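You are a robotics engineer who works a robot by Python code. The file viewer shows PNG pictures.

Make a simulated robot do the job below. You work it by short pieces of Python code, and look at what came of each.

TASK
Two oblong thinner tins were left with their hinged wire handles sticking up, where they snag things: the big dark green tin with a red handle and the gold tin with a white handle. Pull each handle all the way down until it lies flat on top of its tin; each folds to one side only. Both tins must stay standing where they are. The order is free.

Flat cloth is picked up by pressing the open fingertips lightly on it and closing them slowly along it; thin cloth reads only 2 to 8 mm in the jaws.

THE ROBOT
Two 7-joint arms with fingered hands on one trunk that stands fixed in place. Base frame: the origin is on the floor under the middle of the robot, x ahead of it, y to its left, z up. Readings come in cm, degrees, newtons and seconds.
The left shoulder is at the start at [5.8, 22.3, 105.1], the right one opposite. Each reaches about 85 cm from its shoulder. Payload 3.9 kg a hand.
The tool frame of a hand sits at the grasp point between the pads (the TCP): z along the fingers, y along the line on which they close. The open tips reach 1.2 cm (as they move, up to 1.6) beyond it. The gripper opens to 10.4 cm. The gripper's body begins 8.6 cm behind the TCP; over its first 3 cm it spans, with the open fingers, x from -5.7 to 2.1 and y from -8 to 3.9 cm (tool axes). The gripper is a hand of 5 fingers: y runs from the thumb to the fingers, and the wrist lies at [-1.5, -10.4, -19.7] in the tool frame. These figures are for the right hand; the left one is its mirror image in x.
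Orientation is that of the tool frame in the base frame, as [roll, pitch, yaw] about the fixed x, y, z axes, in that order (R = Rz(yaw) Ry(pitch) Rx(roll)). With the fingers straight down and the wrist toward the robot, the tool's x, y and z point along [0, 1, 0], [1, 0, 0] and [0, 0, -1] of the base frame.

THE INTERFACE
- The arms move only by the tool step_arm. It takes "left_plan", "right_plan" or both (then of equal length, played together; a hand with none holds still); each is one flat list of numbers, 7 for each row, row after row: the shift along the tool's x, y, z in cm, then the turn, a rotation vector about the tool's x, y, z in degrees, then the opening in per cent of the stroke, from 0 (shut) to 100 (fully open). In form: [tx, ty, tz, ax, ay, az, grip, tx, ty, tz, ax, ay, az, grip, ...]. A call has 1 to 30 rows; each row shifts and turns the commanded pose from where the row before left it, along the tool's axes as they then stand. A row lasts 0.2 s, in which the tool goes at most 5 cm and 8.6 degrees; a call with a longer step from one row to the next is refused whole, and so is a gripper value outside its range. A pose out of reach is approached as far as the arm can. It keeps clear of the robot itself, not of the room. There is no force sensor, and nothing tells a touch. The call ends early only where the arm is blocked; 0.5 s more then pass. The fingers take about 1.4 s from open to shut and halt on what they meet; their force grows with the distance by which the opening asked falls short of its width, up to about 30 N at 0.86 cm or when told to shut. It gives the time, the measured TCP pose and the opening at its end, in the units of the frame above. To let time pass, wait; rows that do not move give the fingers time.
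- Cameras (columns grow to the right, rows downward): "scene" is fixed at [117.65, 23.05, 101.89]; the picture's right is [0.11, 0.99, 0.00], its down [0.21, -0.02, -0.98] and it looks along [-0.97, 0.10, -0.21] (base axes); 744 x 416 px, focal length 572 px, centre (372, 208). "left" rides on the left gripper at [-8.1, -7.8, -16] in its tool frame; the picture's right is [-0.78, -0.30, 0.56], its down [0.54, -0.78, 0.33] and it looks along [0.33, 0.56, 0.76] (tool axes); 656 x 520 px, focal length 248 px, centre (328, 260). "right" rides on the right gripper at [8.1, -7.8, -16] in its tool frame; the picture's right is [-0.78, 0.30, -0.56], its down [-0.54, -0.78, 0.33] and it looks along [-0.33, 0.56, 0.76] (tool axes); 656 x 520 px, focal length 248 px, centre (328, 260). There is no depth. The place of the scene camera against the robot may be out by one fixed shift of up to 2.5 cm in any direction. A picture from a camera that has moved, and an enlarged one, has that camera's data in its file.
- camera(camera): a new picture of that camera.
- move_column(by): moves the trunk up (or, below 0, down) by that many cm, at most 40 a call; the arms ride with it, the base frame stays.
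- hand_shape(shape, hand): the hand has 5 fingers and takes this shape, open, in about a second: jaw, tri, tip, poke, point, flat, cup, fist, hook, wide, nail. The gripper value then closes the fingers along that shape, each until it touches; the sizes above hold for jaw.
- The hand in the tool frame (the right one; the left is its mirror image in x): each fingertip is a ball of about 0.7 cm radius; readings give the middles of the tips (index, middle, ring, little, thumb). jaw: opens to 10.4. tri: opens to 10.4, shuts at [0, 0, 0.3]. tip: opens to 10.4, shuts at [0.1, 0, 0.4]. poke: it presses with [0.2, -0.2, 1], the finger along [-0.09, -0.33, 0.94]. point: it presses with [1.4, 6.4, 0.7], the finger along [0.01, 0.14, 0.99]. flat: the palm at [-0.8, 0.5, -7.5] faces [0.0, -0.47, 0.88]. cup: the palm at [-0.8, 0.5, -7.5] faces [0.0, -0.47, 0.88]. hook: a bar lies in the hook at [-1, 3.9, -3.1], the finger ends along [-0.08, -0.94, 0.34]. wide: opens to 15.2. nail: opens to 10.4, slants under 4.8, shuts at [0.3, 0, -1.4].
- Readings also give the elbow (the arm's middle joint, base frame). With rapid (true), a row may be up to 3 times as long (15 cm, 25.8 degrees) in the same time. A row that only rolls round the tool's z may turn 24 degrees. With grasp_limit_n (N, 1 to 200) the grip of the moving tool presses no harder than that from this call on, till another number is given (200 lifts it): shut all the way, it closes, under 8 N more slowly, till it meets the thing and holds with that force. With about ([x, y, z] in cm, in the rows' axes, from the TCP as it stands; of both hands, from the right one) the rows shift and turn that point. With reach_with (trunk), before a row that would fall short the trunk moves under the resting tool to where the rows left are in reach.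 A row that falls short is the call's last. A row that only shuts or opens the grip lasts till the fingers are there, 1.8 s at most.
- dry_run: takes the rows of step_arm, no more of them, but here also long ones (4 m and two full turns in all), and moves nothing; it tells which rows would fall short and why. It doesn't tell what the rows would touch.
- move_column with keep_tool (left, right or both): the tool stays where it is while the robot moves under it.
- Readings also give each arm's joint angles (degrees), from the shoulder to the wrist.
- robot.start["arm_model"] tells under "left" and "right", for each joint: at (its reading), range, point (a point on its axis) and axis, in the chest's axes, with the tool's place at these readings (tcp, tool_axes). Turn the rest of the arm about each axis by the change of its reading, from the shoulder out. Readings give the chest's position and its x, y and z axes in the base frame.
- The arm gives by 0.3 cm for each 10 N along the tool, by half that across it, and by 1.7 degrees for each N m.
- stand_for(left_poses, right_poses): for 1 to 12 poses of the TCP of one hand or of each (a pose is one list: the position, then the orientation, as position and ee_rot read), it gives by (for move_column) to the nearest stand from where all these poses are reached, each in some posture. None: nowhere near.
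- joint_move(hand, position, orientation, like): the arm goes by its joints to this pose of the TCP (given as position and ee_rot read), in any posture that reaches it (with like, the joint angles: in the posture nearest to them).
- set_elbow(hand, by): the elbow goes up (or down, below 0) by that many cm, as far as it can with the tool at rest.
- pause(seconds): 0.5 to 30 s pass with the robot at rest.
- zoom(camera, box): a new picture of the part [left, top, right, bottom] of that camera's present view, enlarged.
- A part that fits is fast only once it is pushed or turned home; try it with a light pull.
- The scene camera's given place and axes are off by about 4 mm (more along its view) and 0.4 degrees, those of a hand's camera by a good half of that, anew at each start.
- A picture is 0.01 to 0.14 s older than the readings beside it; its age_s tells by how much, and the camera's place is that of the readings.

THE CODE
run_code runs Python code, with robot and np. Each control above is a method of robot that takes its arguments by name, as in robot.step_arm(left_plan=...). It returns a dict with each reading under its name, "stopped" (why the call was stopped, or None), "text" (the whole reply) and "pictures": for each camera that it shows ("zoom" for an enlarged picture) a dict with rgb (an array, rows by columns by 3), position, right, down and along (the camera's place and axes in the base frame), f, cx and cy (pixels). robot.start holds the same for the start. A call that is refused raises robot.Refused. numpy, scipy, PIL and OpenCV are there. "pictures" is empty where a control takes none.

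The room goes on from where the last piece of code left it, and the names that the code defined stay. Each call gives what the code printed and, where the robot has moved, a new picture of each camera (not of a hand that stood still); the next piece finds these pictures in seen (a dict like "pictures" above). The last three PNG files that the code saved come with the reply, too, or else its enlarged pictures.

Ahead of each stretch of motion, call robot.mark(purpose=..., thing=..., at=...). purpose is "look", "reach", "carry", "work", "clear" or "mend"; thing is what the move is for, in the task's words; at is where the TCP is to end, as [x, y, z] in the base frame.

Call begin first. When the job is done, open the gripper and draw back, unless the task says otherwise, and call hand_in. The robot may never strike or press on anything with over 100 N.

Request:
begin()

```text
The code runs in /workdir/runs/start0.
clock: 0.0
left_position: [41.45, 43.94, 104.43]
left_ee_rot: [-179.9, 0.2, 90.0]
left_gripper_width: 10.36
left_shape: jaw
left_fingertips: [[-0.61, 5.83, 0.34], [1.1, 5.96, 0.39], [2.79, 5.93, -0.08], [4.34, 5.62, -1.94], [-0.01, -5.87, 0.16]]
left_joint angles: [31.7, 98.5, 9.2, 110.7, 95.6, -81.7, 22.1]
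left_elbow: [5.52, 54.76, 110.53]
right_position: [52.2, 2.07, 104.47]
right_ee_rot: [-179.9, 0.0, 89.9]
right_gripper_width: 10.39
right_shape: jaw
right_fingertips: [[0.62, 5.76, 0.27], [-1.06, 5.87, 0.38], [-2.88, 5.84, -0.01], [-4.3, 5.72, -1.85], [-0.01, -5.91, 0.24]]
right_joint angles: [119.5, 14.1, -79.5, 92.2, -106.3, 96.5, -104.3]
right_elbow: [35.78, -28.37, 116.36]
trunk travel left (down, up): [-17.5, 21.6]
chest position: [1.96, 0.22, 105.77]
chest axes: [[0.9858, -0.0005, -0.1678], [0.0002, 1.0, -0.002], [0.1678, 0.002, 0.9858]]
at 0 s; pictures: scene, right, left
```

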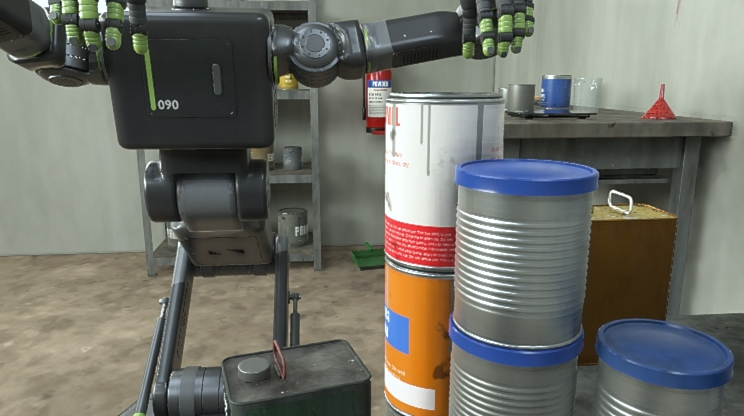

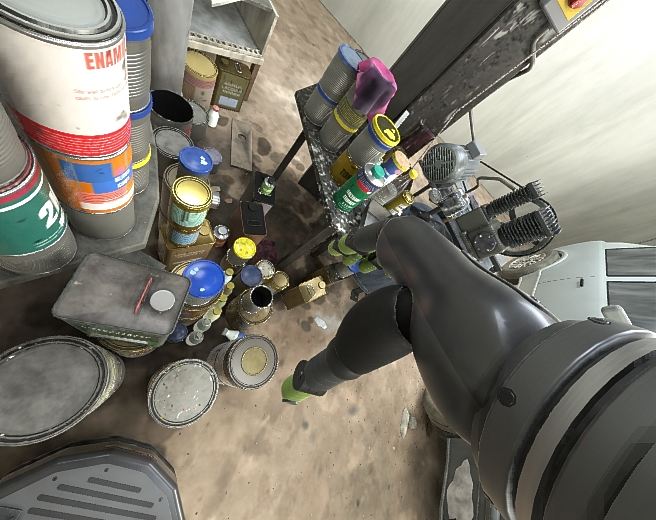

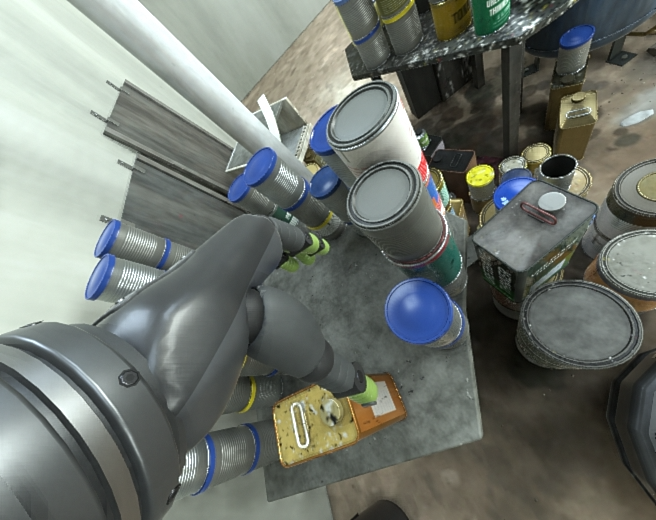

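```python
import json
print({k:(v if k not in ('pictures','text') else None) for k,v in robot.start.items()})
for c,p in robot.start['pictures'].items():
    print(c,{k:v for k,v in p.items() if k!='rgb'})
z1=robot.zoom(camera='scene',box=[210,320,390,416])
z2=robot.zoom(camera='scene',box=[570,170,700,243])
z3=robot.zoom(camera='left',box=[260,370,410,490])
for z in (z1,z2,z3):
    p=z['pictures']['zoom'];print({k:v for k,v in p.items() if k!='rgb'},p['rgb'].shape)
```

```text
{'stopped': None, 'text': None, 'clock': 0.0, 'left_position': [41.45, 43.94, 104.43], 'left_ee_rot': [-179.9, 0.2, 90.0], 'left_gripper_width': 10.36, 'left_shape': 'jaw', 'left_fingertips': [[-0.61, 5.83, 0.34], [1.1, 5.96, 0.39], [2.79, 5.93, -0.08], [4.34, 5.62, -1.94], [-0.01, -5.87, 0.16]], 'left_joint angles': [31.7, 98.5, 9.2, 110.7, 95.6, -81.7, 22.1], 'left_elbow': [5.52, 54.76, 110.53], 'right_position': [52.2, 2.07, 104.47], 'right_ee_rot': [-179.9, 0.0, 89.9], 'right_gripper_width': 10.39, 'right_shape': 'jaw', 'right_fingertips': [[0.62, 5.76, 0.27], [-1.06, 5.87, 0.38], [-2.88, 5.84, -0.01], [-4.3, 5.72, -1.85], [-0.01, -5.91, 0.24]], 'right_joint angles': [119.5, 14.1, -79.5, 92.2, -106.3, 96.5, -104.3], 'right_elbow': [35.78, -28.37, 116.36], 'trunk travel left (down, up)': [-17.5, 21.6], 'chest position': [1.96, 0.22, 105.77], 'chest axes': [[0.9858, -0.0005, -0.1678], [0.0002, 1.0, -0.002], [0.1678, 0.002, 0.9858]], 'pictures': None, 'arm_model': {'left': {'at': [31.66, 98.46, 9.22, 110.74, 95.58, -81.67, 22.08], 'range': [[-66.0, 170.0], [-23.0, 147.0], [-147.0, 147.0], [2.0, 144.0], [-164.0, 164.0], [-115.0, 115.0], [-172.0, 172.0]], 'point': [[3.85, 15.14, 0.08], [3.85, 22.09, 0.09], [3.08, 31.81, 1.34], [2.81, 54.44, 5.56], [10.31, 52.66, 11.74], [25.42, 44.98, 23.39], [29.42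, 44.99, 19.62]], 'axis': [[0.0003, -1.0, -0.002], [0.8505, -0.0008, 0.526], [0.0777, -0.9888, -0.1271], [0.6498, 0.1469, -0.7458], [-0.7347, 0.3732, -0.5665], [-0.2574, -0.926, -0.2762], [-0.7275, -0.0024, 0.6861]], 'slides': [False, False, False, False, False, False, False], 'tcp': [39.03, 43.54, 5.7], 'tool_axes': [[-0.0005, 1.0, 0.003], [0.9858, 0.0, 0.1681], [0.1681, 0.003, -0.9858]]}, 'right': {'at': [119.53, 14.15, -79.55, 92.18, -106.31, 96.51, -104.31], 'range': [[-66.0, 170.0], [-23.0, 147.0], [-147.0, 147.0], [2.0, 144.0], [-164.0, 164.0], [-115.0, 115.0], [-172.0, 172.0]], 'point': [[3.86, -15.57, 0.01], [3.86, -22.52, 0.0], [12.15, -24.93, 4.7], [31.72, -28.64, 16.24], [34.25, -19.75, 19.73], [36.04, 0.02, 25.07], [40.03, 0.03, 21.3]], 'axis': [[0.0003, -1.0, -0.002], [0.4941, 0.0019, -0.8694], [0.8431, -0.2451, 0.4786], [-0.5244, -0.1778, 0.8327], [0.0868, 0.9617, 0.26], [-0.6657, 0.2501, -0.7031], [0.7265, 0.0023, -0.6871]], 'slides': [False, False, False, False, False, False, False], 'tcp': [49.63, 1.58, 7.37], 'tool_axes': [[0.0004, 1.0, 0.0037], [0.986, -0.001, 0.1667], [0.1667, 0.0036, -0.986]]}}}
scene {'position': array([117.65,  23.05, 101.89]), 'right': array([0.1056, 0.9944, 0.    ]), 'down': array([ 0.2114, -0.0224, -0.9771]), 'along': array([-0.9717,  0.1032, -0.2126]), 'f': 571.5, 'cx': 372.0, 'cy': 208.0, 'age_s': 0.049}
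right {'position': array([ 44.7 ,   9.97, 120.49]), 'right': array([ 0.2967, -0.7766,  0.5557]), 'down': array([-0.7789, -0.5335, -0.3297]), 'along': array([ 0.5525, -0.335 , -0.7631]), 'f': 248.4, 'cx': 328.0, 'cy': 260.0, 'age_s': 0.046}
left {'position': array([ 33.58,  35.96, 120.47]), 'right': array([-0.2969, -0.7761, -0.5563]), 'down': array([-0.7765,  0.5352, -0.3324]), 'along': array([ 0.5558,  0.3333, -0.7617]), 'f': 248.4, 'cx': 328.0, 'cy': 260.0, 'age_s': 0.035}
{'position': array([117.65,  23.05, 101.89]), 'right': array([0.1056, 0.9944, 0.    ]), 'down': array([ 0.2114, -0.0224, -0.9771]), 'along': array([-0.9717,  0.1032, -0.2126]), 'f': 2362.1, 'cx': 669.6, 'cy': -443.7, 'age_s': 0.049} (416, 744, 3)
{'position': array([117.65,  23.05, 101.89]), 'right': array([0.1056, 0.9944, 0.    ]), 'down': array([ 0.2114, -0.0224, -0.9771]), 'along': array([-0.9717,  0.1032, -0.2126]), 'f': 3256.6, 'cx': -1126.7, 'cy': 216.5, 'age_s': 0.049} (416, 744, 3)
{'position': array([ 33.58,  35.96, 120.47]), 'right': array([-0.2969, -0.7761, -0.5563]), 'down': array([-0.7765,  0.5352, -0.3324]), 'along': array([ 0.5558,  0.3333, -0.7617]), 'f': 1076.4, 'cx': 297.7, 'cy': -476.7, 'age_s': 0.035} (520, 656, 3)
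at 0 s; pictures: 002_zoom.png, 003_zoom.png, 004_zoom.png
```

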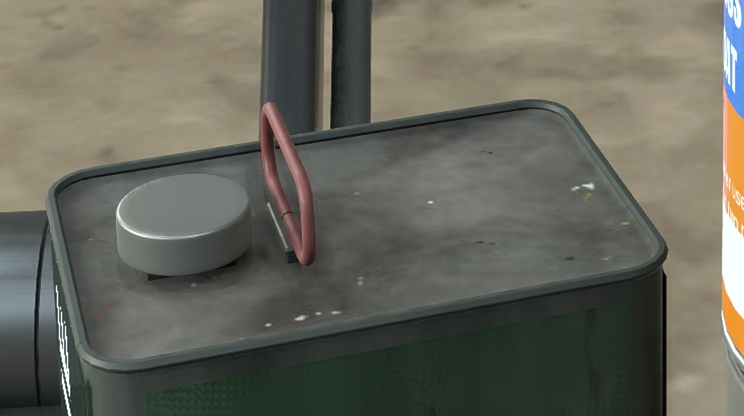

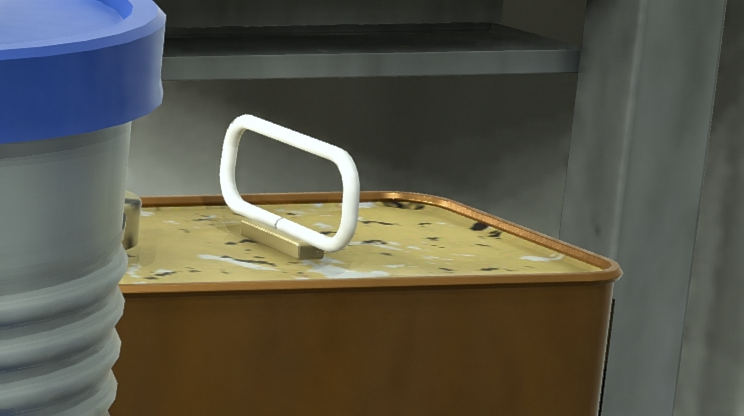

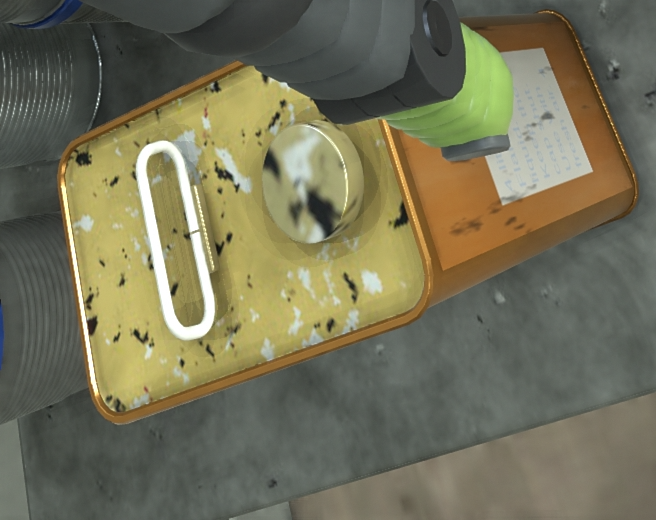

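```python
Z={'sg':z1['pictures']['zoom'],'sy':z2['pictures']['zoom'],'ly':z3['pictures']['zoom']}
Z['rg']=robot.zoom(camera='right',box=[40,235,200,362])['pictures']['zoom']
Z['lg']=robot.zoom(camera='left',box=[465,170,605,281])['pictures']['zoom']
Z['rg2']=robot.zoom(camera='right',box=[110,260,190,324])['pictures']['zoom']
for k in Z: print(k,{a:v for a,v in Z[k].items() if a!='rgb'},Z[k]['rgb'].shape)
```

```text
sg {'position': array([117.65,  23.05, 101.89]), 'right': array([0.1056, 0.9944, 0.    ]), 'down': array([ 0.2114, -0.0224, -0.9771]), 'along': array([-0.9717,  0.1032, -0.2126]), 'f': 2362.1, 'cx': 669.6, 'cy': -443.7, 'age_s': 0.049} (416, 744, 3)
sy {'position': array([117.65,  23.05, 101.89]), 'right': array([0.1056, 0.9944, 0.    ]), 'down': array([ 0.2114, -0.0224, -0.9771]), 'along': array([-0.9717,  0.1032, -0.2126]), 'f': 3256.6, 'cx': -1126.7, 'cy': 216.5, 'age_s': 0.049} (416, 744, 3)
ly {'position': array([ 33.58,  35.96, 120.47]), 'right': array([-0.2969, -0.7761, -0.5563]), 'down': array([-0.7765,  0.5352, -0.3324]), 'along': array([ 0.5558,  0.3333, -0.7617]), 'f': 1076.4, 'cx': 297.7, 'cy': -476.7, 'age_s': 0.035} (520, 656, 3)
rg {'position': array([ 44.7 ,   9.97, 120.49]), 'right': array([ 0.2967, -0.7766,  0.5557]), 'down': array([-0.7789, -0.5335, -0.3297]), 'along': array([ 0.5525, -0.335 , -0.7631]), 'f': 1017.0, 'cx': 1179.7, 'cy': 102.4, 'age_s': 0.046} (520, 656, 3)
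lg {'position': array([ 33.58,  35.96, 120.47]), 'right': array([-0.2969, -0.7761, -0.5563]), 'down': array([-0.7765,  0.5352, -0.3324]), 'along': array([ 0.5558,  0.3333, -0.7617]), 'f': 1163.6, 'cx': -641.7, 'cy': 421.6, 'age_s': 0.035} (520, 656, 3)
rg2 {'position': array([ 44.7 ,   9.97, 120.49]), 'right': array([ 0.2967, -0.7766,  0.5557]), 'down': array([-0.7789, -0.5335, -0.3297]), 'along': array([ 0.5525, -0.335 , -0.7631]), 'f': 2018.2, 'cx': 1774.2, 'cy': 0.0, 'age_s': 0.046} (520, 656, 3)
at 0 s; pictures: 005_zoom.png, 006_zoom.png, 007_zoom.png
```

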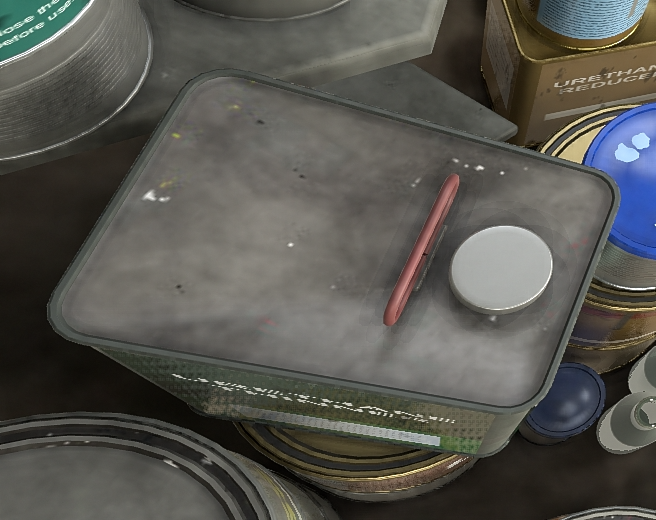

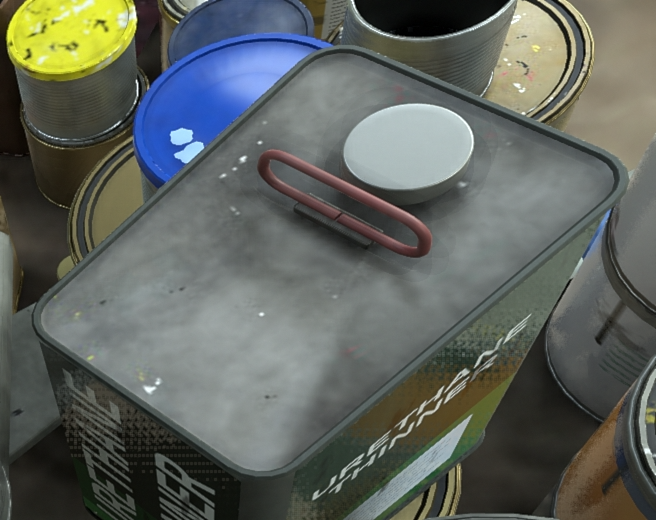

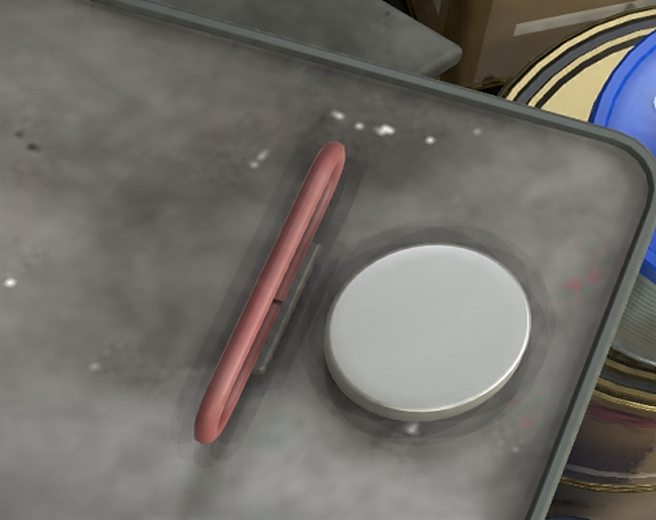

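```python
def ray(p,uv):
    d=p['along']+p['right']*(uv[0]-p['cx'])/p['f']+p['down']*(uv[1]-p['cy'])/p['f']
    return np.array(p['position'],float),d/np.linalg.norm(d)
def tri(obs):
    A=np.zeros((3,3));b=np.zeros(3);rs=[]
    for p,uv in obs:
        o,d=ray(p,uv);M=np.eye(3)-np.outer(d,d);A+=M;b+=M@o;rs.append((o,M))
    x=np.linalg.solve(A,b)
    return x,[round(float(np.linalg.norm(M@(x-o))),2) for o,M in rs]
def proj(p,X):
    v=np.asarray(X,float)-p['position']
    return np.stack([p['cx']+p['f']*(v@p['right'])/(v@p['along']),p['cy']+p['f']*(v@p['down'])/(v@p['along'])],-1)
def onz(p,uv,z):
    o,d=ray(p,uv);return o+d*(z-o[2])/d[2]
np.set_printoptions(precision=2,suppress=True)
F={'dot':((430.5,202.5),(290.5,244.5),(261.5,314)),'splash':((586,186),(152,196),(150,388)),'dark':((488,152),(179,287),(270,397)),
'spot':((300,319),(480,168),(224,172)),'cap':((183,205),(501.5,268),(408,147)),'seam':((287,213),(425,254),(339,217))}
for k,(s,r,l) in F.items():
    a,e=tri([(Z['rg'],r),(Z['lg'],l)]);b,e2=tri([(Z['sg'],s),(Z['rg'],r),(Z['lg'],l)])
    o,d=ray(Z['sg'],s);v=a-o
    print(k,a,e,b,e2,'scene off',v-d*(v@d))
print('gold seam',tri([(Z['sy'],(277,222)),(Z['ly'],(194,232))]))
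print('gold corner',tri([(Z['sy'],(620,270)),(Z['ly'],(66,152))]))
print('gold corner2',tri([(Z['sy'],(410,194)),(Z['ly'],(112,418))]))
print('gold topA',tri([(Z['sy'],(347,158)),(Z['ly'],(146,152))]))
print('gold topB',tri([(Z['sy'],(238,122)),(Z['ly'],(180,332))]))
```

```text
dot [52.25 21.17 66.3 ] [0.17, 0.17] [51.91 21.75 67.61] [1.05, 0.84, 0.39] scene off [ 0.67 -1.62 -1.29]
splash [51.79 25.93 66.25] [0.17, 0.17] [51.47 26.44 67.59] [1.11, 0.85, 0.42] scene off [ 0.62 -1.6  -1.42]
dark [49.22 23.02 66.34] [0.21, 0.21] [48.95 23.57 67.66] [1.06, 0.84, 0.43] scene off [ 0.63 -1.6  -1.34]
spot [58.93 17.84 64.71] [0.03, 0.03] [57.96 18.43 67.34] [0.78, 1.0, 0.31] scene off [ 1.56 -1.3  -2.58]
cap [54.62 14.15 67.95] [0.16, 0.16] [54.2  14.82 69.21] [0.91, 0.78, 0.31] scene off [ 0.76 -1.54 -1.14]
seam [54.02 17.   66.75] [0.18, 0.18] [53.53 17.66 68.36] [0.97, 0.89, 0.32] scene off [ 0.91 -1.6  -1.54]
gold seam (array([36.93, 68.42, 82.59]), [1.11, 1.11])
gold corner (array([41.74, 74.96, 82.07]), [1.25, 1.25])
gold corner2 (array([32.35, 74.83, 82.1 ]), [1.29, 1.29])
gold topA (array([39.94, 68.3 , 84.79]), [1.29, 1.29])
gold topB (array([34.13, 68.48, 84.67]), [1.29, 1.29])
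at 0 s; pictures: none, as the robot has not moved
```

```python
from scipy.optimize import least_squares
def sh(p,s):
    q=dict(p);q['position']=np.array(p['position'])+s;return q
G={'seam':((277,222),(194,232)),'c1':((620,270),(66,152)),'c2':((410,194),(112,418)),'A':((347,158),(146,152)),'B':((238,122),(180,332))}
def res(s):
    r=[]
    for k in ('dot','splash','dark','cap'):
        a,b,c=F[k];x,e=tri([(Z['rg'],b),(Z['lg'],c)])
        o,d=ray(sh(Z['sg'],s),a);v=x-o;r+=list(v-d*(v@d))
    for k,(a,b) in G.items():
        o1,d1=ray(sh(Z['sy'],s),a);o2,d2=ray(Z['ly'],b);n=np.cross(d1,d2);n/=np.linalg.norm(n);r.append((o1-o2)@n)
    return np.r_[r,0.1*s]
s=least_squares(res,np.zeros(3)).x;print(s,res(s))
S=s
for k,(a,b) in G.items(): print(k,tri([(sh(Z['sy'],s),a),(Z['ly'],b)]))
sg=sh(Z['sg'],s)
print('green top near',tri([(sg,(287,140)),(Z['rg'],(425,240)),(Z['lg'],(350,190))]))
print('green A(far end from robot)',tri([(sg,(300,190)),(Z['rg'],(452,182)),(Z['lg'],(270,156))]))
print('green B',tri([(sg,(268,107)),(Z['rg'],(391,315)),(Z['lg'],(422,230))]))
for uv in [(205,75),(612,185),(535,410),(52,320)]: print('green corner',onz(Z['rg'],uv,66.7))
for uv in [(66,152),(112,418),(425,312),(380,110),(240,65)]: print('gold corner',onz(Z['ly'],uv,81))
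print('gold cap',onz(Z['ly'],(308,182),82.5))
Z['s1']=robot.zoom(camera='scene',box=[250,335,310,385])['pictures']['zoom']
Z['l1']=robot.zoom(camera='left',box=[280,395,330,455])['pictures']['zoom']
Z['l2']=robot.zoom(camera='left',box=[150,240,500,520])['pictures']['zoom']
```

```text
[-0.45 -1.61 -1.87] [-0.   -0.02  0.    0.04  0.07 -0.08 -0.    0.03  0.   -0.04 -0.08  0.09
  0.24  0.   -0.09 -0.09 -0.1  -0.05 -0.16 -0.19]
seam (array([36.62, 67.83, 81.44]), [0.12, 0.12])
c1 (array([41.42, 74.32, 81.01]), [0.0, 0.0])
c2 (array([31.98, 74.24, 80.99]), [0.05, 0.05])
A (array([39.64, 67.68, 83.68]), [0.05, 0.05])
B (array([33.78, 67.91, 83.52]), [0.05, 0.05])
green top near (array([53.9 , 17.05, 69.31]), [0.11, 0.31, 0.33])
green A(far end from robot) (array([56.65, 17.71, 69.11]), [0.07, 0.14, 0.15])
green B (array([51.11, 16.36, 69.05]), [0.09, 0.1, 0.09])
green corner [56.79 27.68 66.7 ]
green corner [60.52 12.67 66.7 ]
green corner [50.4   9.79 66.7 ]
green corner [46.81 25.25 66.7 ]
gold corner [41.42 74.34 81.  ]
gold corner [31.97 74.17 81.  ]
gold corner [31.8  59.31 81.  ]
gold corner [37.98 58.62 81.  ]
gold corner [41.52 64.24 81.  ]
gold cap [36.62 61.52 82.5 ]
at 0 s; pictures: 008_zoom.png, 009_zoom.png, 010_zoom.png
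```

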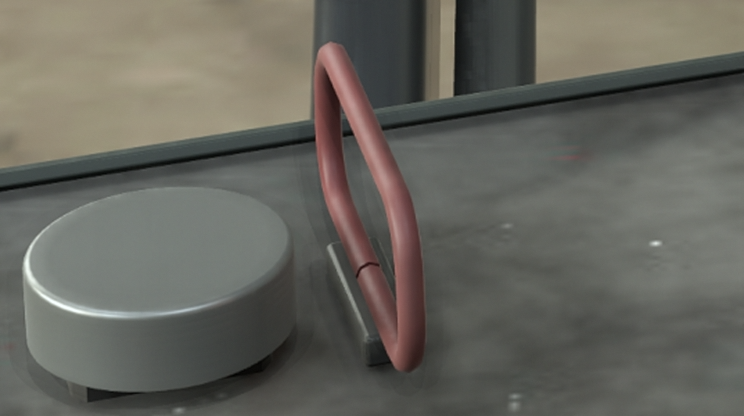

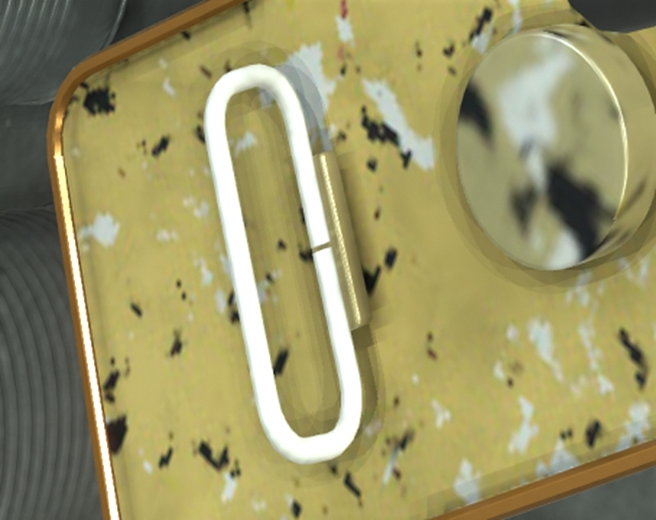

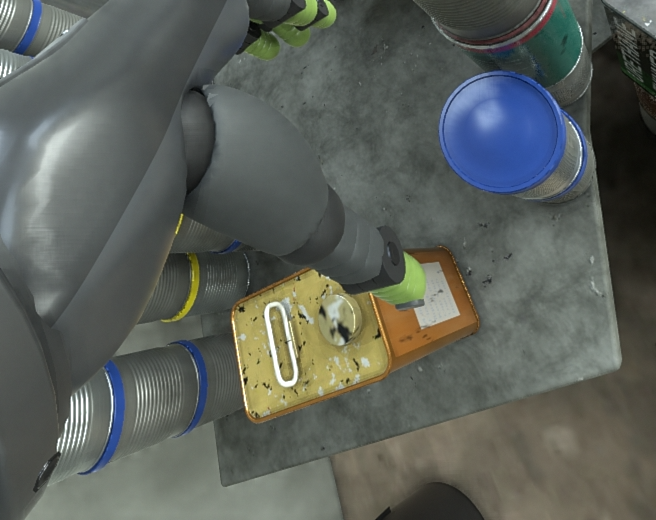

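```python
Z['s2']=robot.zoom(camera='scene',box=[595,185,655,219])['pictures']['zoom']
Z['l3']=robot.zoom(camera='left',box=[512,192,572,240])['pictures']['zoom']
Z['r3']=robot.zoom(camera='right',box=[120,272,176,317])['pictures']['zoom']
```

```text
at 0 s; pictures: 011_zoom.png, 012_zoom.png, 013_zoom.png
```

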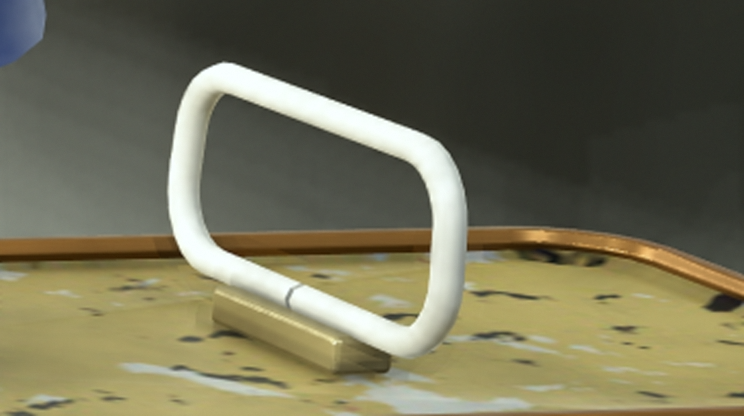

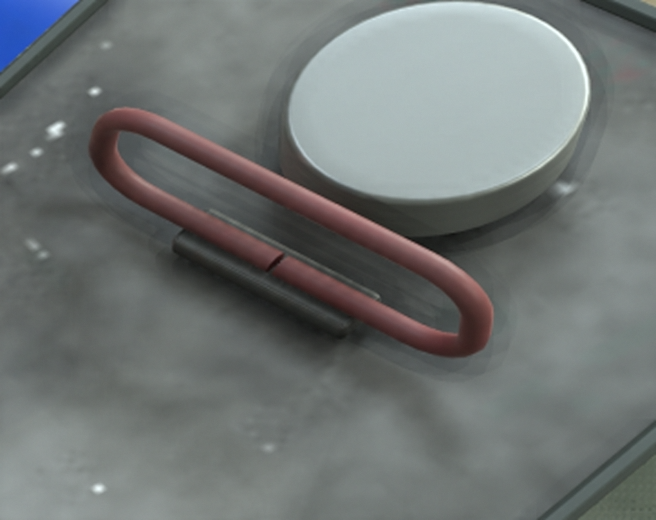

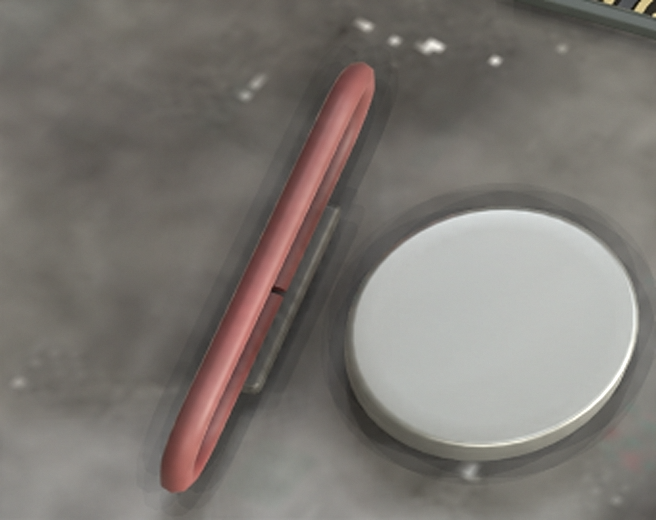

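```python
import cv2
from PIL import Image
from scipy.spatial import cKDTree
def loop(q,n=60):
    x,y,z,yaw,lean,w,h,rc=q[:8]
    a=np.array([np.cos(np.radians(yaw)),np.sin(np.radians(yaw)),0]);nrm=np.array([-a[1],a[0],0])
    up=np.cos(np.radians(lean))*np.array([0,0,1.])+np.sin(np.radians(lean))*nrm
    P=[]
    cs=[(w/2-rc,rc,-90),(w/2-rc,h-rc,0),(-w/2+rc,h-rc,90),(-w/2+rc,rc,180)]
    for i,(cu,cv_,a0) in enumerate(cs):
        t=np.radians(np.linspace(a0,a0+90,n));arc=np.c_[cu+rc*np.cos(t),cv_+rc*np.sin(t)];P.append(arc)
        cu2,cv2_,a2=cs[(i+1)%4];nx=np.array([cu2+rc*np.cos(np.radians(a2)),cv2_+rc*np.sin(np.radians(a2))])
        P.append(np.linspace(arc[-1],nx,4*n))
    P=np.vstack(P)
    return np.array([x,y,z])+P[:,:1]*a+P[:,1:]*up
def edge(m,step=4):
    m=cv2.morphologyEx(m.astype(np.uint8),cv2.MORPH_OPEN,np.ones((3,3),np.uint8))
    n,l,st,_=cv2.connectedComponentsWithStats(m);m=(l==1+np.argmax(st[1:,4])).astype(np.uint8)
    c,_=cv2.findContours(m,cv2.RETR_LIST,cv2.CHAIN_APPROX_NONE)
    return np.vstack([k[:,0] for k in c if len(k)>60])[::step]+0.5
def red(p):
    r=p['rgb'].astype(float);return (r[...,0]>1.25*r[...,1])&(r[...,0]>1.2*r[...,2])&(r[...,0]>50)&(r[...,1]<1.25*r[...,2])
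def white(p):
    r=p['rgb'].astype(float);return (r.min(-1)>150)&(r[...,2]>0.8*r[...,0])
def fit(views,q0,free=None):
    q0=np.array(q0,float);free=list(range(len(q0))) if free is None else free
    def rs(v):
        q=q0.copy();q[free]=v
        X=loop(q);out=[]
        for p,e in views:
            uv=proj(p,X);dep=(X-p['position'])@p['along']
            D=np.array([ray(p,u)[1] for u in e]) if 'D' not in p else p['D'];p['D']=D
            V=X-p['position'];d2=(V*V).sum(1)[None]-(D@V.T)**2
            out.append(np.sqrt(np.maximum(d2.min(1),1e-9))-q[8])
        return np.concatenate(out)
    r=least_squares(rs,q0[free],loss='soft_l1',f_scale=0.03,diff_step=None,x_scale=np.array([1,1,1,10,10,1,1,1,.3])[free])
    q=q0.copy();q[free]=r.x
    return q,np.median(abs(r.fun))
def overlay(items,name):
    ims=[]
    for p,X,e in items:
        im=p['rgb'].copy()
        for u in proj(p,X): cv2.circle(im,(int(u[0]),int(u[1])),1,(0,255,0),-1)
        if e is not None:
            for u in e: cv2.circle(im,(int(u[0]),int(u[1])),1,(0,0,255),-1)
        ims.append(cv2.resize(im,(int(im.shape[1]*416/im.shape[0]),416)))
    Image.fromarray(np.hstack(ims)).save(name)
vg=[(sh(Z['s1'],S),edge(red(Z['s1']))),(dict(Z['l3']),edge(red(Z['l3']))),(dict(Z['r3']),edge(red(Z['r3'])))]
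qg,e=fit(vg,[53.9,17,66.9,13.5,0,6,2.4,0.7,0.22]);print(qg,e)
vy=[(sh(Z['s2'],S),edge(white(Z['s2']))),(dict(Z['l1']),edge(white(Z['l1'])))]
qy,e=fit(vy,[36.65,67.8,81.4,0,0,6,2.4,0.7,0.22]);print(qy,e)
overlay([(p,loop(qg),e) for p,e in vg],'g.png');overlay([(p,loop(qy),e) for p,e in vy],'y.png')
for v in vg: print(fit([v],qg,[0,1,2,4]))
for v in vy: print(fit([v],qy,[0,1,2,4]))
```

```text
[53.96 17.08 67.   13.67  0.03  6.6   2.36  1.    0.17] 0.014541540745655862
[36.63 68.   81.31 -1.04  1.28  6.05  2.33  0.75  0.18] 0.04794819520558091
(array([52.46, 17.01, 66.17, 13.67,  0.2 ,  6.6 ,  2.36,  1.  ,  0.17]), np.float64(0.015357952638960531))
(array([53.87, 17.17, 67.26, 13.67,  0.1 ,  6.6 ,  2.36,  1.  ,  0.17]), np.float64(0.010947859837471624))
(array([54.64, 17.46, 64.1 , 13.67,  1.49,  6.6 ,  2.36,  1.  ,  0.17]), np.float64(0.006379034424790306))
(array([38.5 , 66.81, 81.73, -1.04, -0.34,  6.05,  2.33,  0.75,  0.18]), np.float64(0.015549920166695805))
(array([36.64, 65.76, 84.09, -1.04, -2.6 ,  6.05,  2.33,  0.75,  0.18]), np.float64(0.021631392692540344))
at 0 s; pictures: g.png, y.png
```

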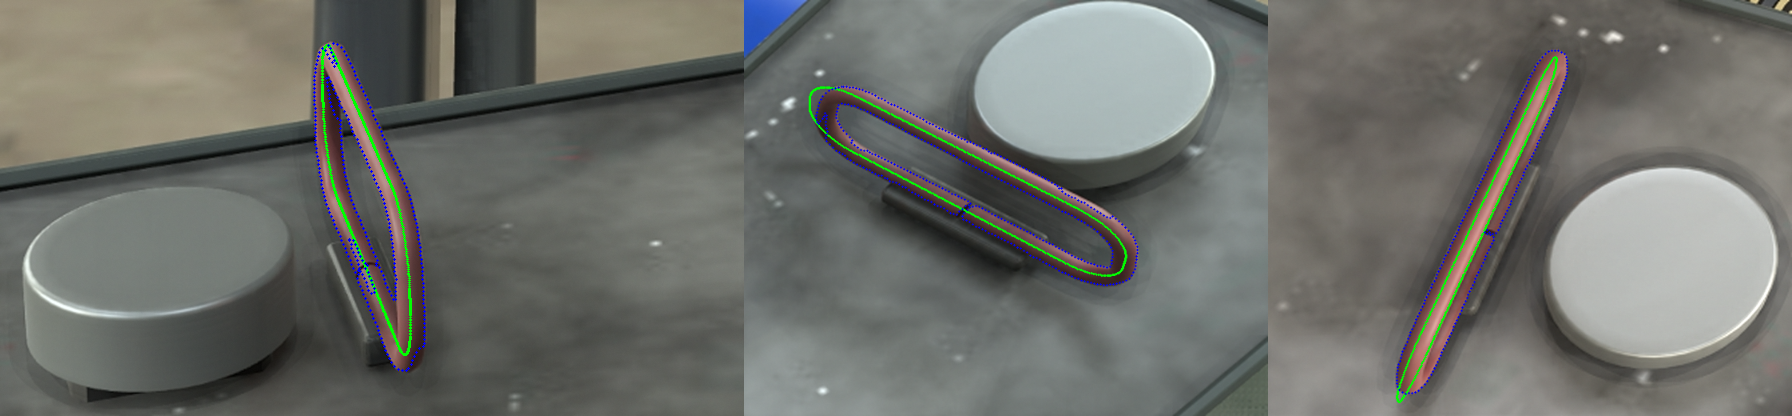

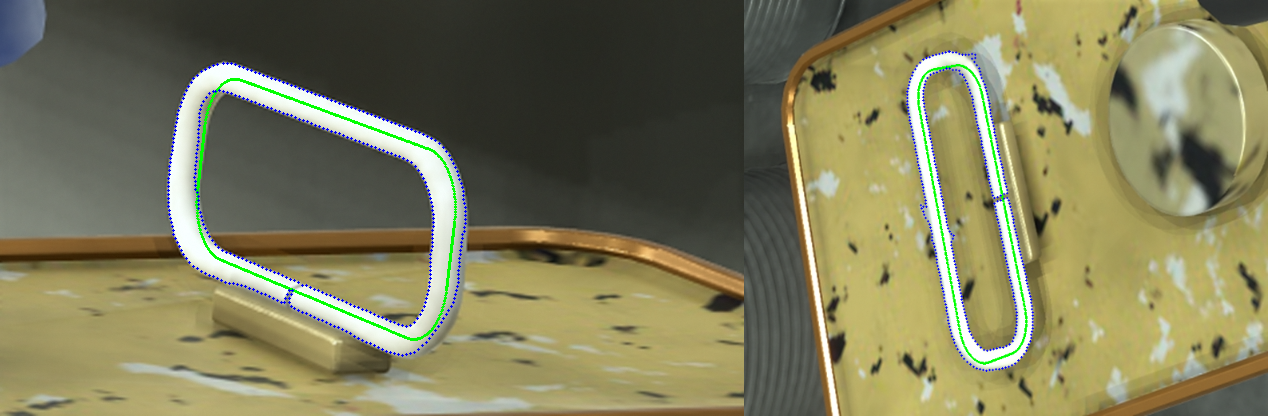

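```python
def rect(p,c,yaw,z,half=10,ppc=30):
    a=np.array([np.cos(np.radians(yaw)),np.sin(np.radians(yaw)),0]);n=np.array([-a[1],a[0],0])
    g=(np.arange(2*half*ppc)+.5)/ppc-half
    U,V=np.meshgrid(g,g)
    X=np.array([c[0],c[1],z])+U[...,None]*n+V[...,None]*a
    uv=(proj(p,X)-.5).astype(np.float32)
    im=cv2.remap(p['rgb'],uv[...,0],uv[...,1],cv2.INTER_LINEAR)
    for k in range(0,2*half+1):
        cv2.line(im,(k*ppc,half*ppc-4),(k*ppc,half*ppc+4),(0,255,255),1);cv2.line(im,(half*ppc-4,k*ppc),(half*ppc+4,k*ppc),(0,255,255),1)
    return im
sg_,e=tri([(Z['l3'],(275,262)),(Z['r3'],(277,291))]);print(sg_,e)
Image.fromarray(np.hstack([rect(Z['rg'],(53.95,17.0),13.6,66.6,12,25),rect(Z['lg'],(53.95,17.0),13.6,66.6,12,25)])).save('g.png')
Image.fromarray(np.hstack([rect(Z['ly'],(36.62,67.83),0,81.0,12,25),rect(Z['l2'],(36.62,67.83),0,81.0,12,25)])).save('y.png')
Image.fromarray(cv2.resize(robot.start['pictures']['left']['rgb'],None,fx=2,fy=2,interpolation=cv2.INTER_CUBIC)).save('l.png')
```

```text
[54.02 17.   66.77] [0.14, 0.14]
at 0 s; pictures: g.png, y.png, l.png
```

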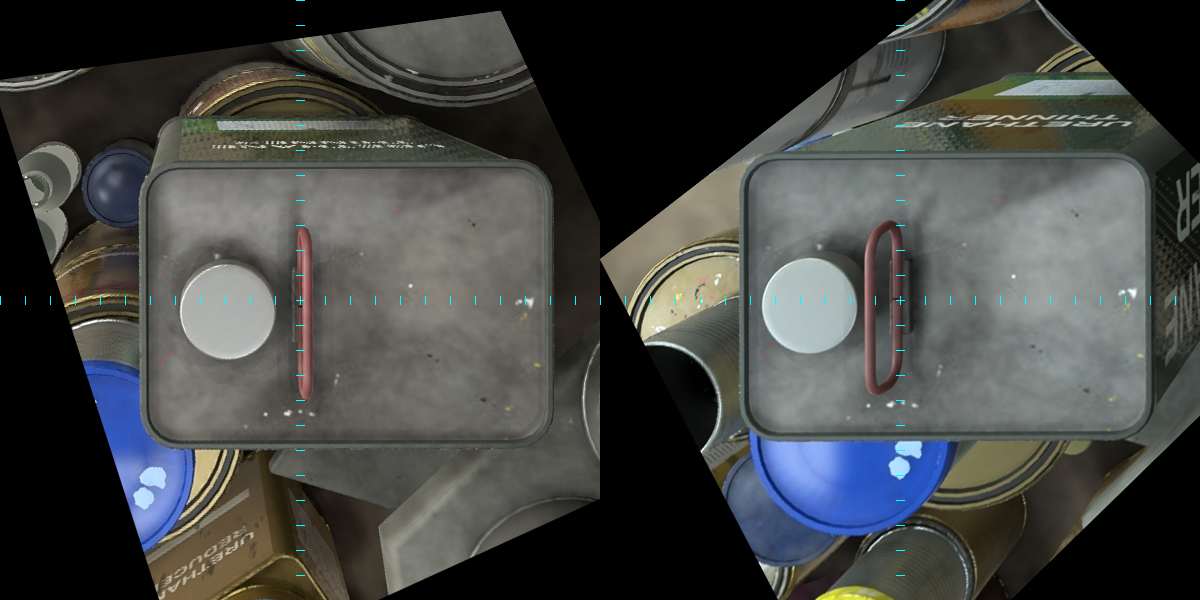

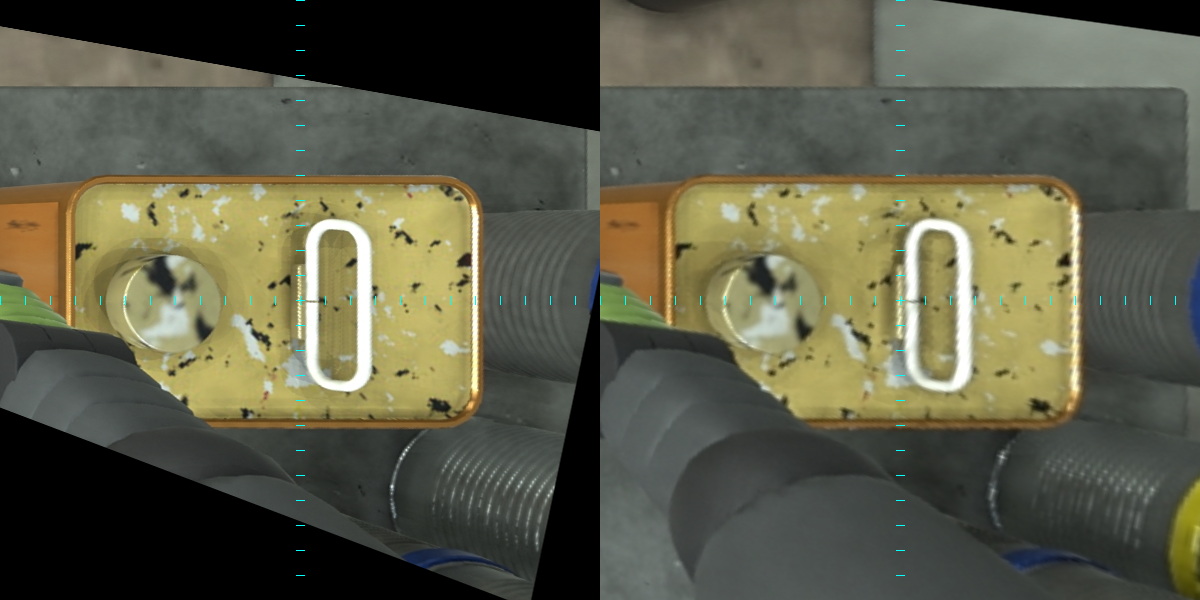

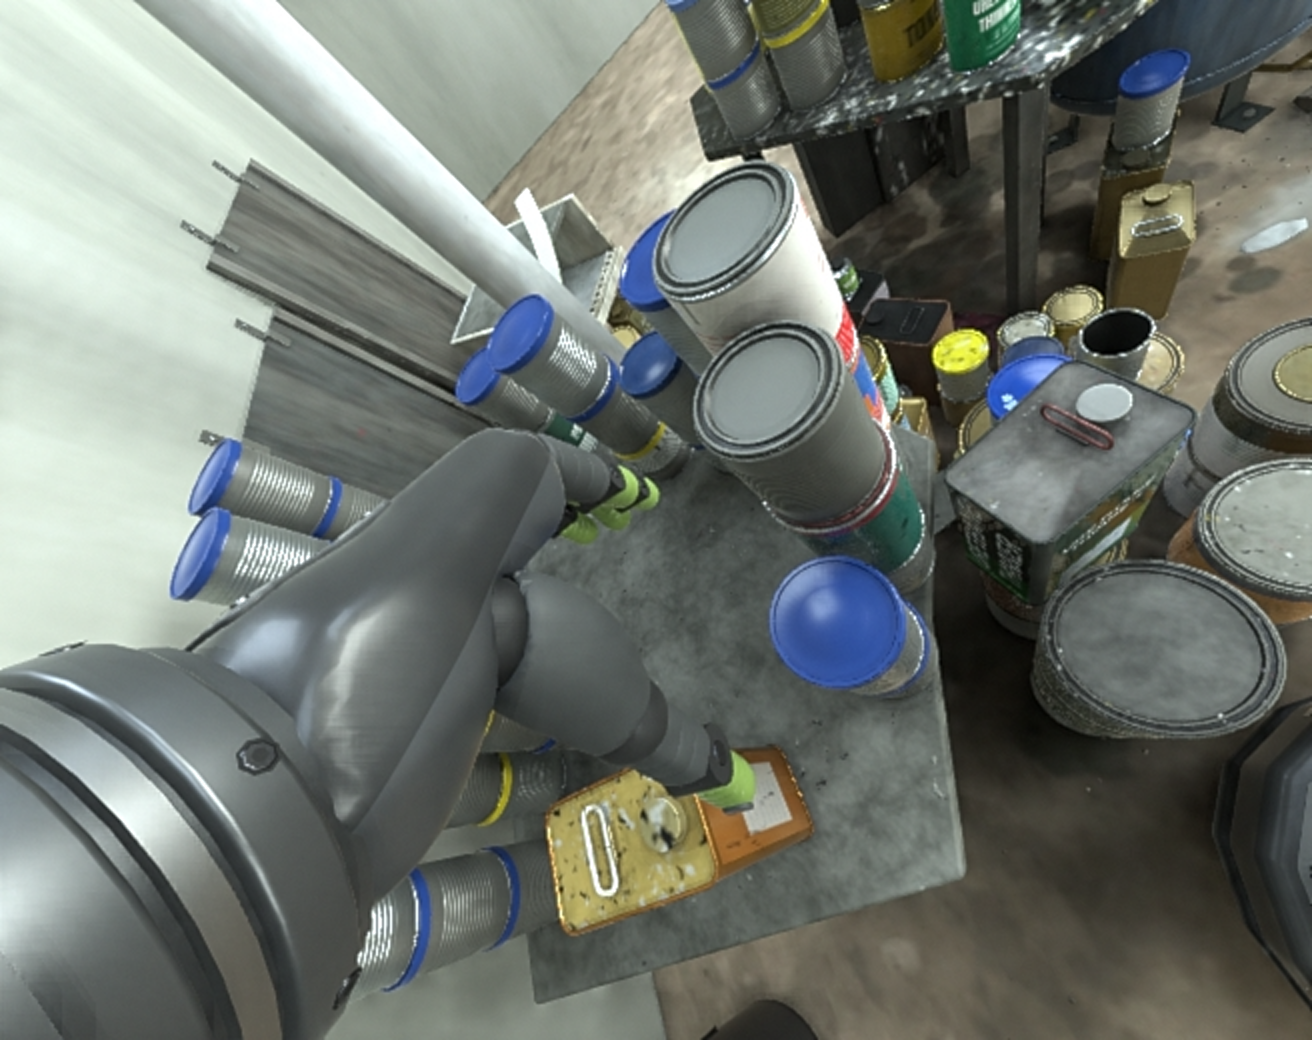

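```python
Z['o1']=robot.zoom(camera='left',box=[545,80,610,132])['pictures']['zoom']
Z['o2']=robot.zoom(camera='left',box=[415,130,485,186])['pictures']['zoom']
Z['o3']=robot.zoom(camera='right',box=[275,260,345,316])['pictures']['zoom']
Z['o4']=robot.zoom(camera='right',box=[225,190,290,242])['pictures']['zoom']
Z['o5']=robot.zoom(camera='right',box=[200,45,270,115])['pictures']['zoom']
Z['o6']=robot.zoom(camera='right',box=[150,200,230,270])['pictures']['zoom']
def R_(k): return cv2.resize(Z[k]['rgb'],(656,520))
Image.fromarray(np.hstack([R_('o1'),R_('o3')])).save('a.png')
Image.fromarray(np.hstack([R_('o2'),R_('o4')])).save('b.png')
Image.fromarray(np.hstack([R_('o5'),R_('o6')])).save('c.png')
```

```text
at 0 s; pictures: a.png, b.png, c.png
```

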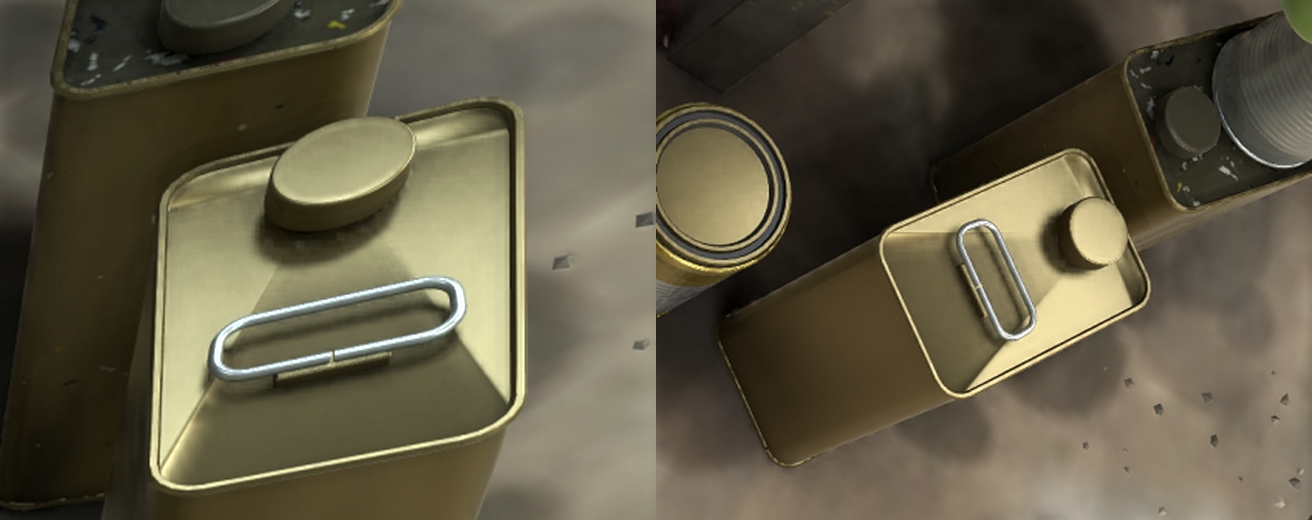

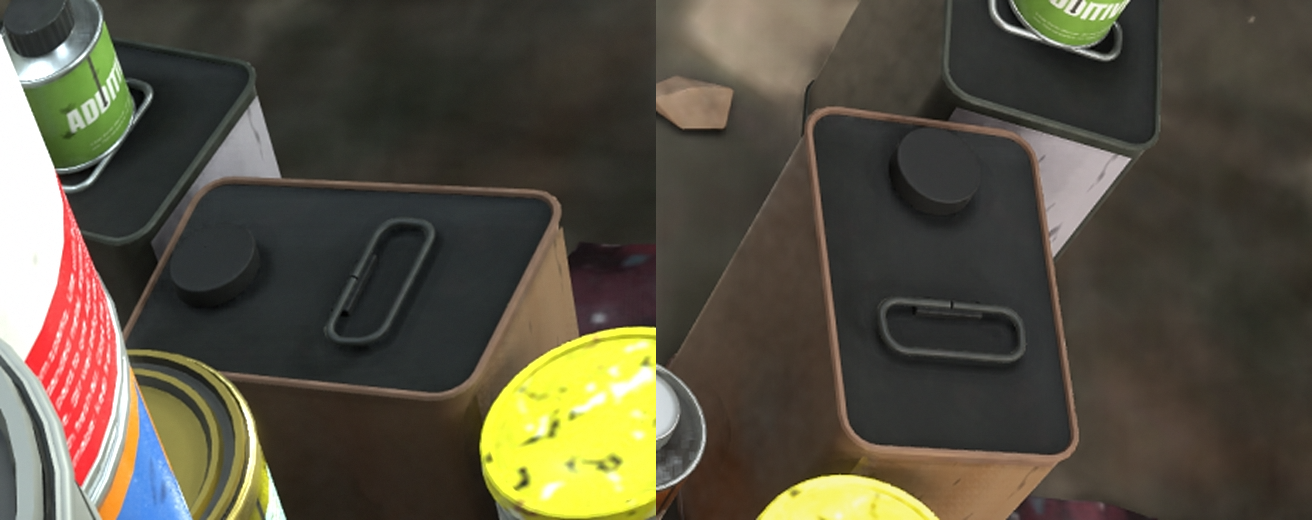

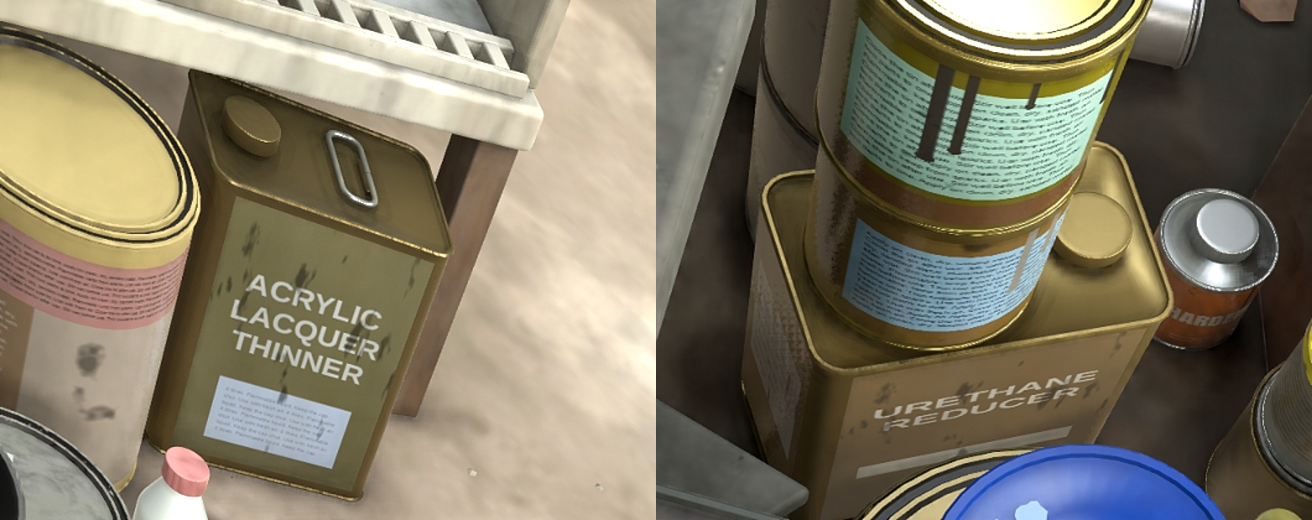

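```python
def T2(a,ua,b,ub):
    def sc(k,u): h,w=Z[k]['rgb'].shape[:2];return (u[0]*w/656,u[1]*h/520)
    return tri([(Z[a],sc(a,ua)),(Z[b],sc(b,(ub[0]-656,ub[1])))])
print('floor gold seam',T2('o1',(333,357),'o3',(977,287)))
print(' top mid',T2('o1',(340,301),'o3',(1016,274)))
print(' cap',T2('o1',(343,162),'o3',(1097,231)))
print(' corners',T2('o1',(163,482),'o3',(882,238)),T2('o1',(512,420),'o3',(958,395)),T2('o1',(512,105),'o3',(1146,302)),T2('o1',(172,187),'o3',(1080,152)))
print('black seam',T2('o2',(354,277),'o4',(952,304)))
print(' top mid',T2('o2',(407,280),'o4',(955,358)))
print(' cap',T2('o2',(213,256),'o4',(937,165)))
print(' corners',T2('o2',(212,183),'o4',(815,115)),T2('o2',(556,197),'o4',(850,447)),T2('o2',(468,393),'o4',(1072,452)))
```

```text
floor gold seam (array([ 94.53, -29.41,  23.26]), [0.04, 0.04])
 top mid (array([ 96.56, -31.31,  22.8 ]), [0.07, 0.07])
 cap (array([100.33, -34.01,  24.34]), [0.07, 0.07])
 corners (array([ 94.4 , -23.99,  22.69]), [0.06, 0.06]) (array([ 89.63, -31.28,  21.66]), [0.06, 0.06]) (array([ 99.1 , -38.61,  23.11]), [0.14, 0.14]) (array([104.98, -32.34,  22.44]), [0.11, 0.11])
black seam (array([107.56,   7.91,  27.12]), [0.07, 0.07])
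 top mid (array([105.26,   6.66,  27.48]), [0.21, 0.21])
 cap (array([112.31,  11.61,  28.38]), [0.09, 0.09])
 corners (array([96.49, 15.41, 49.3 ]), [0.67, 0.67]) (array([86.58,  8.89, 49.77]), [0.84, 0.84]) (array([129.42,  -4.07, -14.13]), [1.37, 1.37])
at 0 s; pictures: none, as the robot has not moved
```

```python
L=robot.start['pictures']['left'];Rr=robot.start['pictures']['right'];Sc=sh(robot.start['pictures']['scene'],S)
# table height from the gold tin's near face bottom edge (y=58.5)
def ony(p,uv,y):
    o,d=ray(p,uv);return o+d*(y-o[1])/d[1]
print('gold bottom',ony(Z['ly'],(612,112),58.6))
print('enamel top',tri([(L,(362,115)),(Sc,(445,96))]))
print('blue top',tri([(L,(325,132)),(Sc,(527,169))]))
zt=56.5
for n,uv in dict(tc1=(483,438),tc2=(268,501),tc3=(467,218)).items(): print(n,onz(L,uv,zt))
def circ(p,pts,r):
    def f(c): return [np.linalg.norm(onz(p,u,c[2])[:2]-c[:2])-r for u in pts]
    x0=onz(p,np.mean(pts,0),85);return least_squares(f,x0).x
for z in (80,85,90,95,100):
    print(z)
    for n,pts in dict(blue1=[(385,310),(452,312),(418,278),(420,344)],grey=[(347,200),(422,192),(385,160),(380,230)],enamel=[(327,133),(397,100),(375,81),(345,150)],far1=[(86,295),(112,256),(92,270),(107,287)],far2=[(95,253),(118,221),(100,232),(112,247)]).items():
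        P=np.array([onz(L,u,z) for u in pts]);print('  ',n,P.mean(0),np.linalg.norm(P[0]-P[1]).round(1),np.linalg.norm(P[2]-P[3]).round(1))
Z['l4']=robot.zoom(camera='left',box=[60,200,360,520])['pictures']['zoom']
Z['r4']=robot.zoom(camera='right',box=[0,0,330,460])['pictures']['zoom']
```

```text
gold bottom [36.1  58.6  57.78]
enamel top (array([66.11, 33.26, 98.9 ]), [0.17, 0.17])
blue top (array([76.05, 38.27, 94.12]), [0.8, 0.8])
tc1 [24.75 47.   56.5 ]
tc2 [ 25.1 106.   56.5]
tc3 [66.35 23.91 56.5 ]
80
   blue1 [45.05 42.33 80.  ] 10.3 10.4
   grey [68.99 37.23 80.  ] 16.5 16.7
   enamel [94.69 31.22 80.  ] 19.8 20.8
   far1 [149.84 198.23  80.  ] 30.5 48.7
   far2 [187.  204.9  80. ] 31.2 53.4
85
   blue1 [43.64 41.54 85.  ] 9.1 9.1
   grey [64.62 37.07 85.  ] 14.5 14.7
   enamel [87.14 31.81 85.  ] 17.3 18.2
   far1 [135.48 178.18  85.  ] 26.7 42.7
   far2 [168.04 184.03  85.  ] 27.4 46.8
90
   blue1 [42.22 40.75 90.  ] 7.8 7.8
   grey [60.24 36.92 90.  ] 12.4 12.6
   enamel [79.59 32.39 90.  ] 14.9 15.6
   far1 [121.12 158.13  90.  ] 23.0 36.7
   far2 [149.09 163.15  90.  ] 23.5 40.2
95
   blue1 [40.8  39.97 95.  ] 6.5 6.5
   grey [55.87 36.76 95.  ] 10.4 10.5
   enamel [72.04 32.98 95.  ] 12.4 13.1
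   far1 [106.75 138.08  95.  ] 19.2 30.6
   far2 [130.13 142.28  95.  ] 19.7 33.6
100
   blue1 [ 39.38  39.18 100.  ] 5.2 5.2
   grey [ 51.49  36.6  100.  ] 8.3 8.5
   enamel [ 64.49  33.56 100.  ] 10.0 10.5
   far1 [ 92.39 118.04 100.  ] 15.4 24.6
   far2 [111.18 121.41 100.  ] 15.8 27.0
at 0 s; pictures: 020_zoom.png, 021_zoom.png
```

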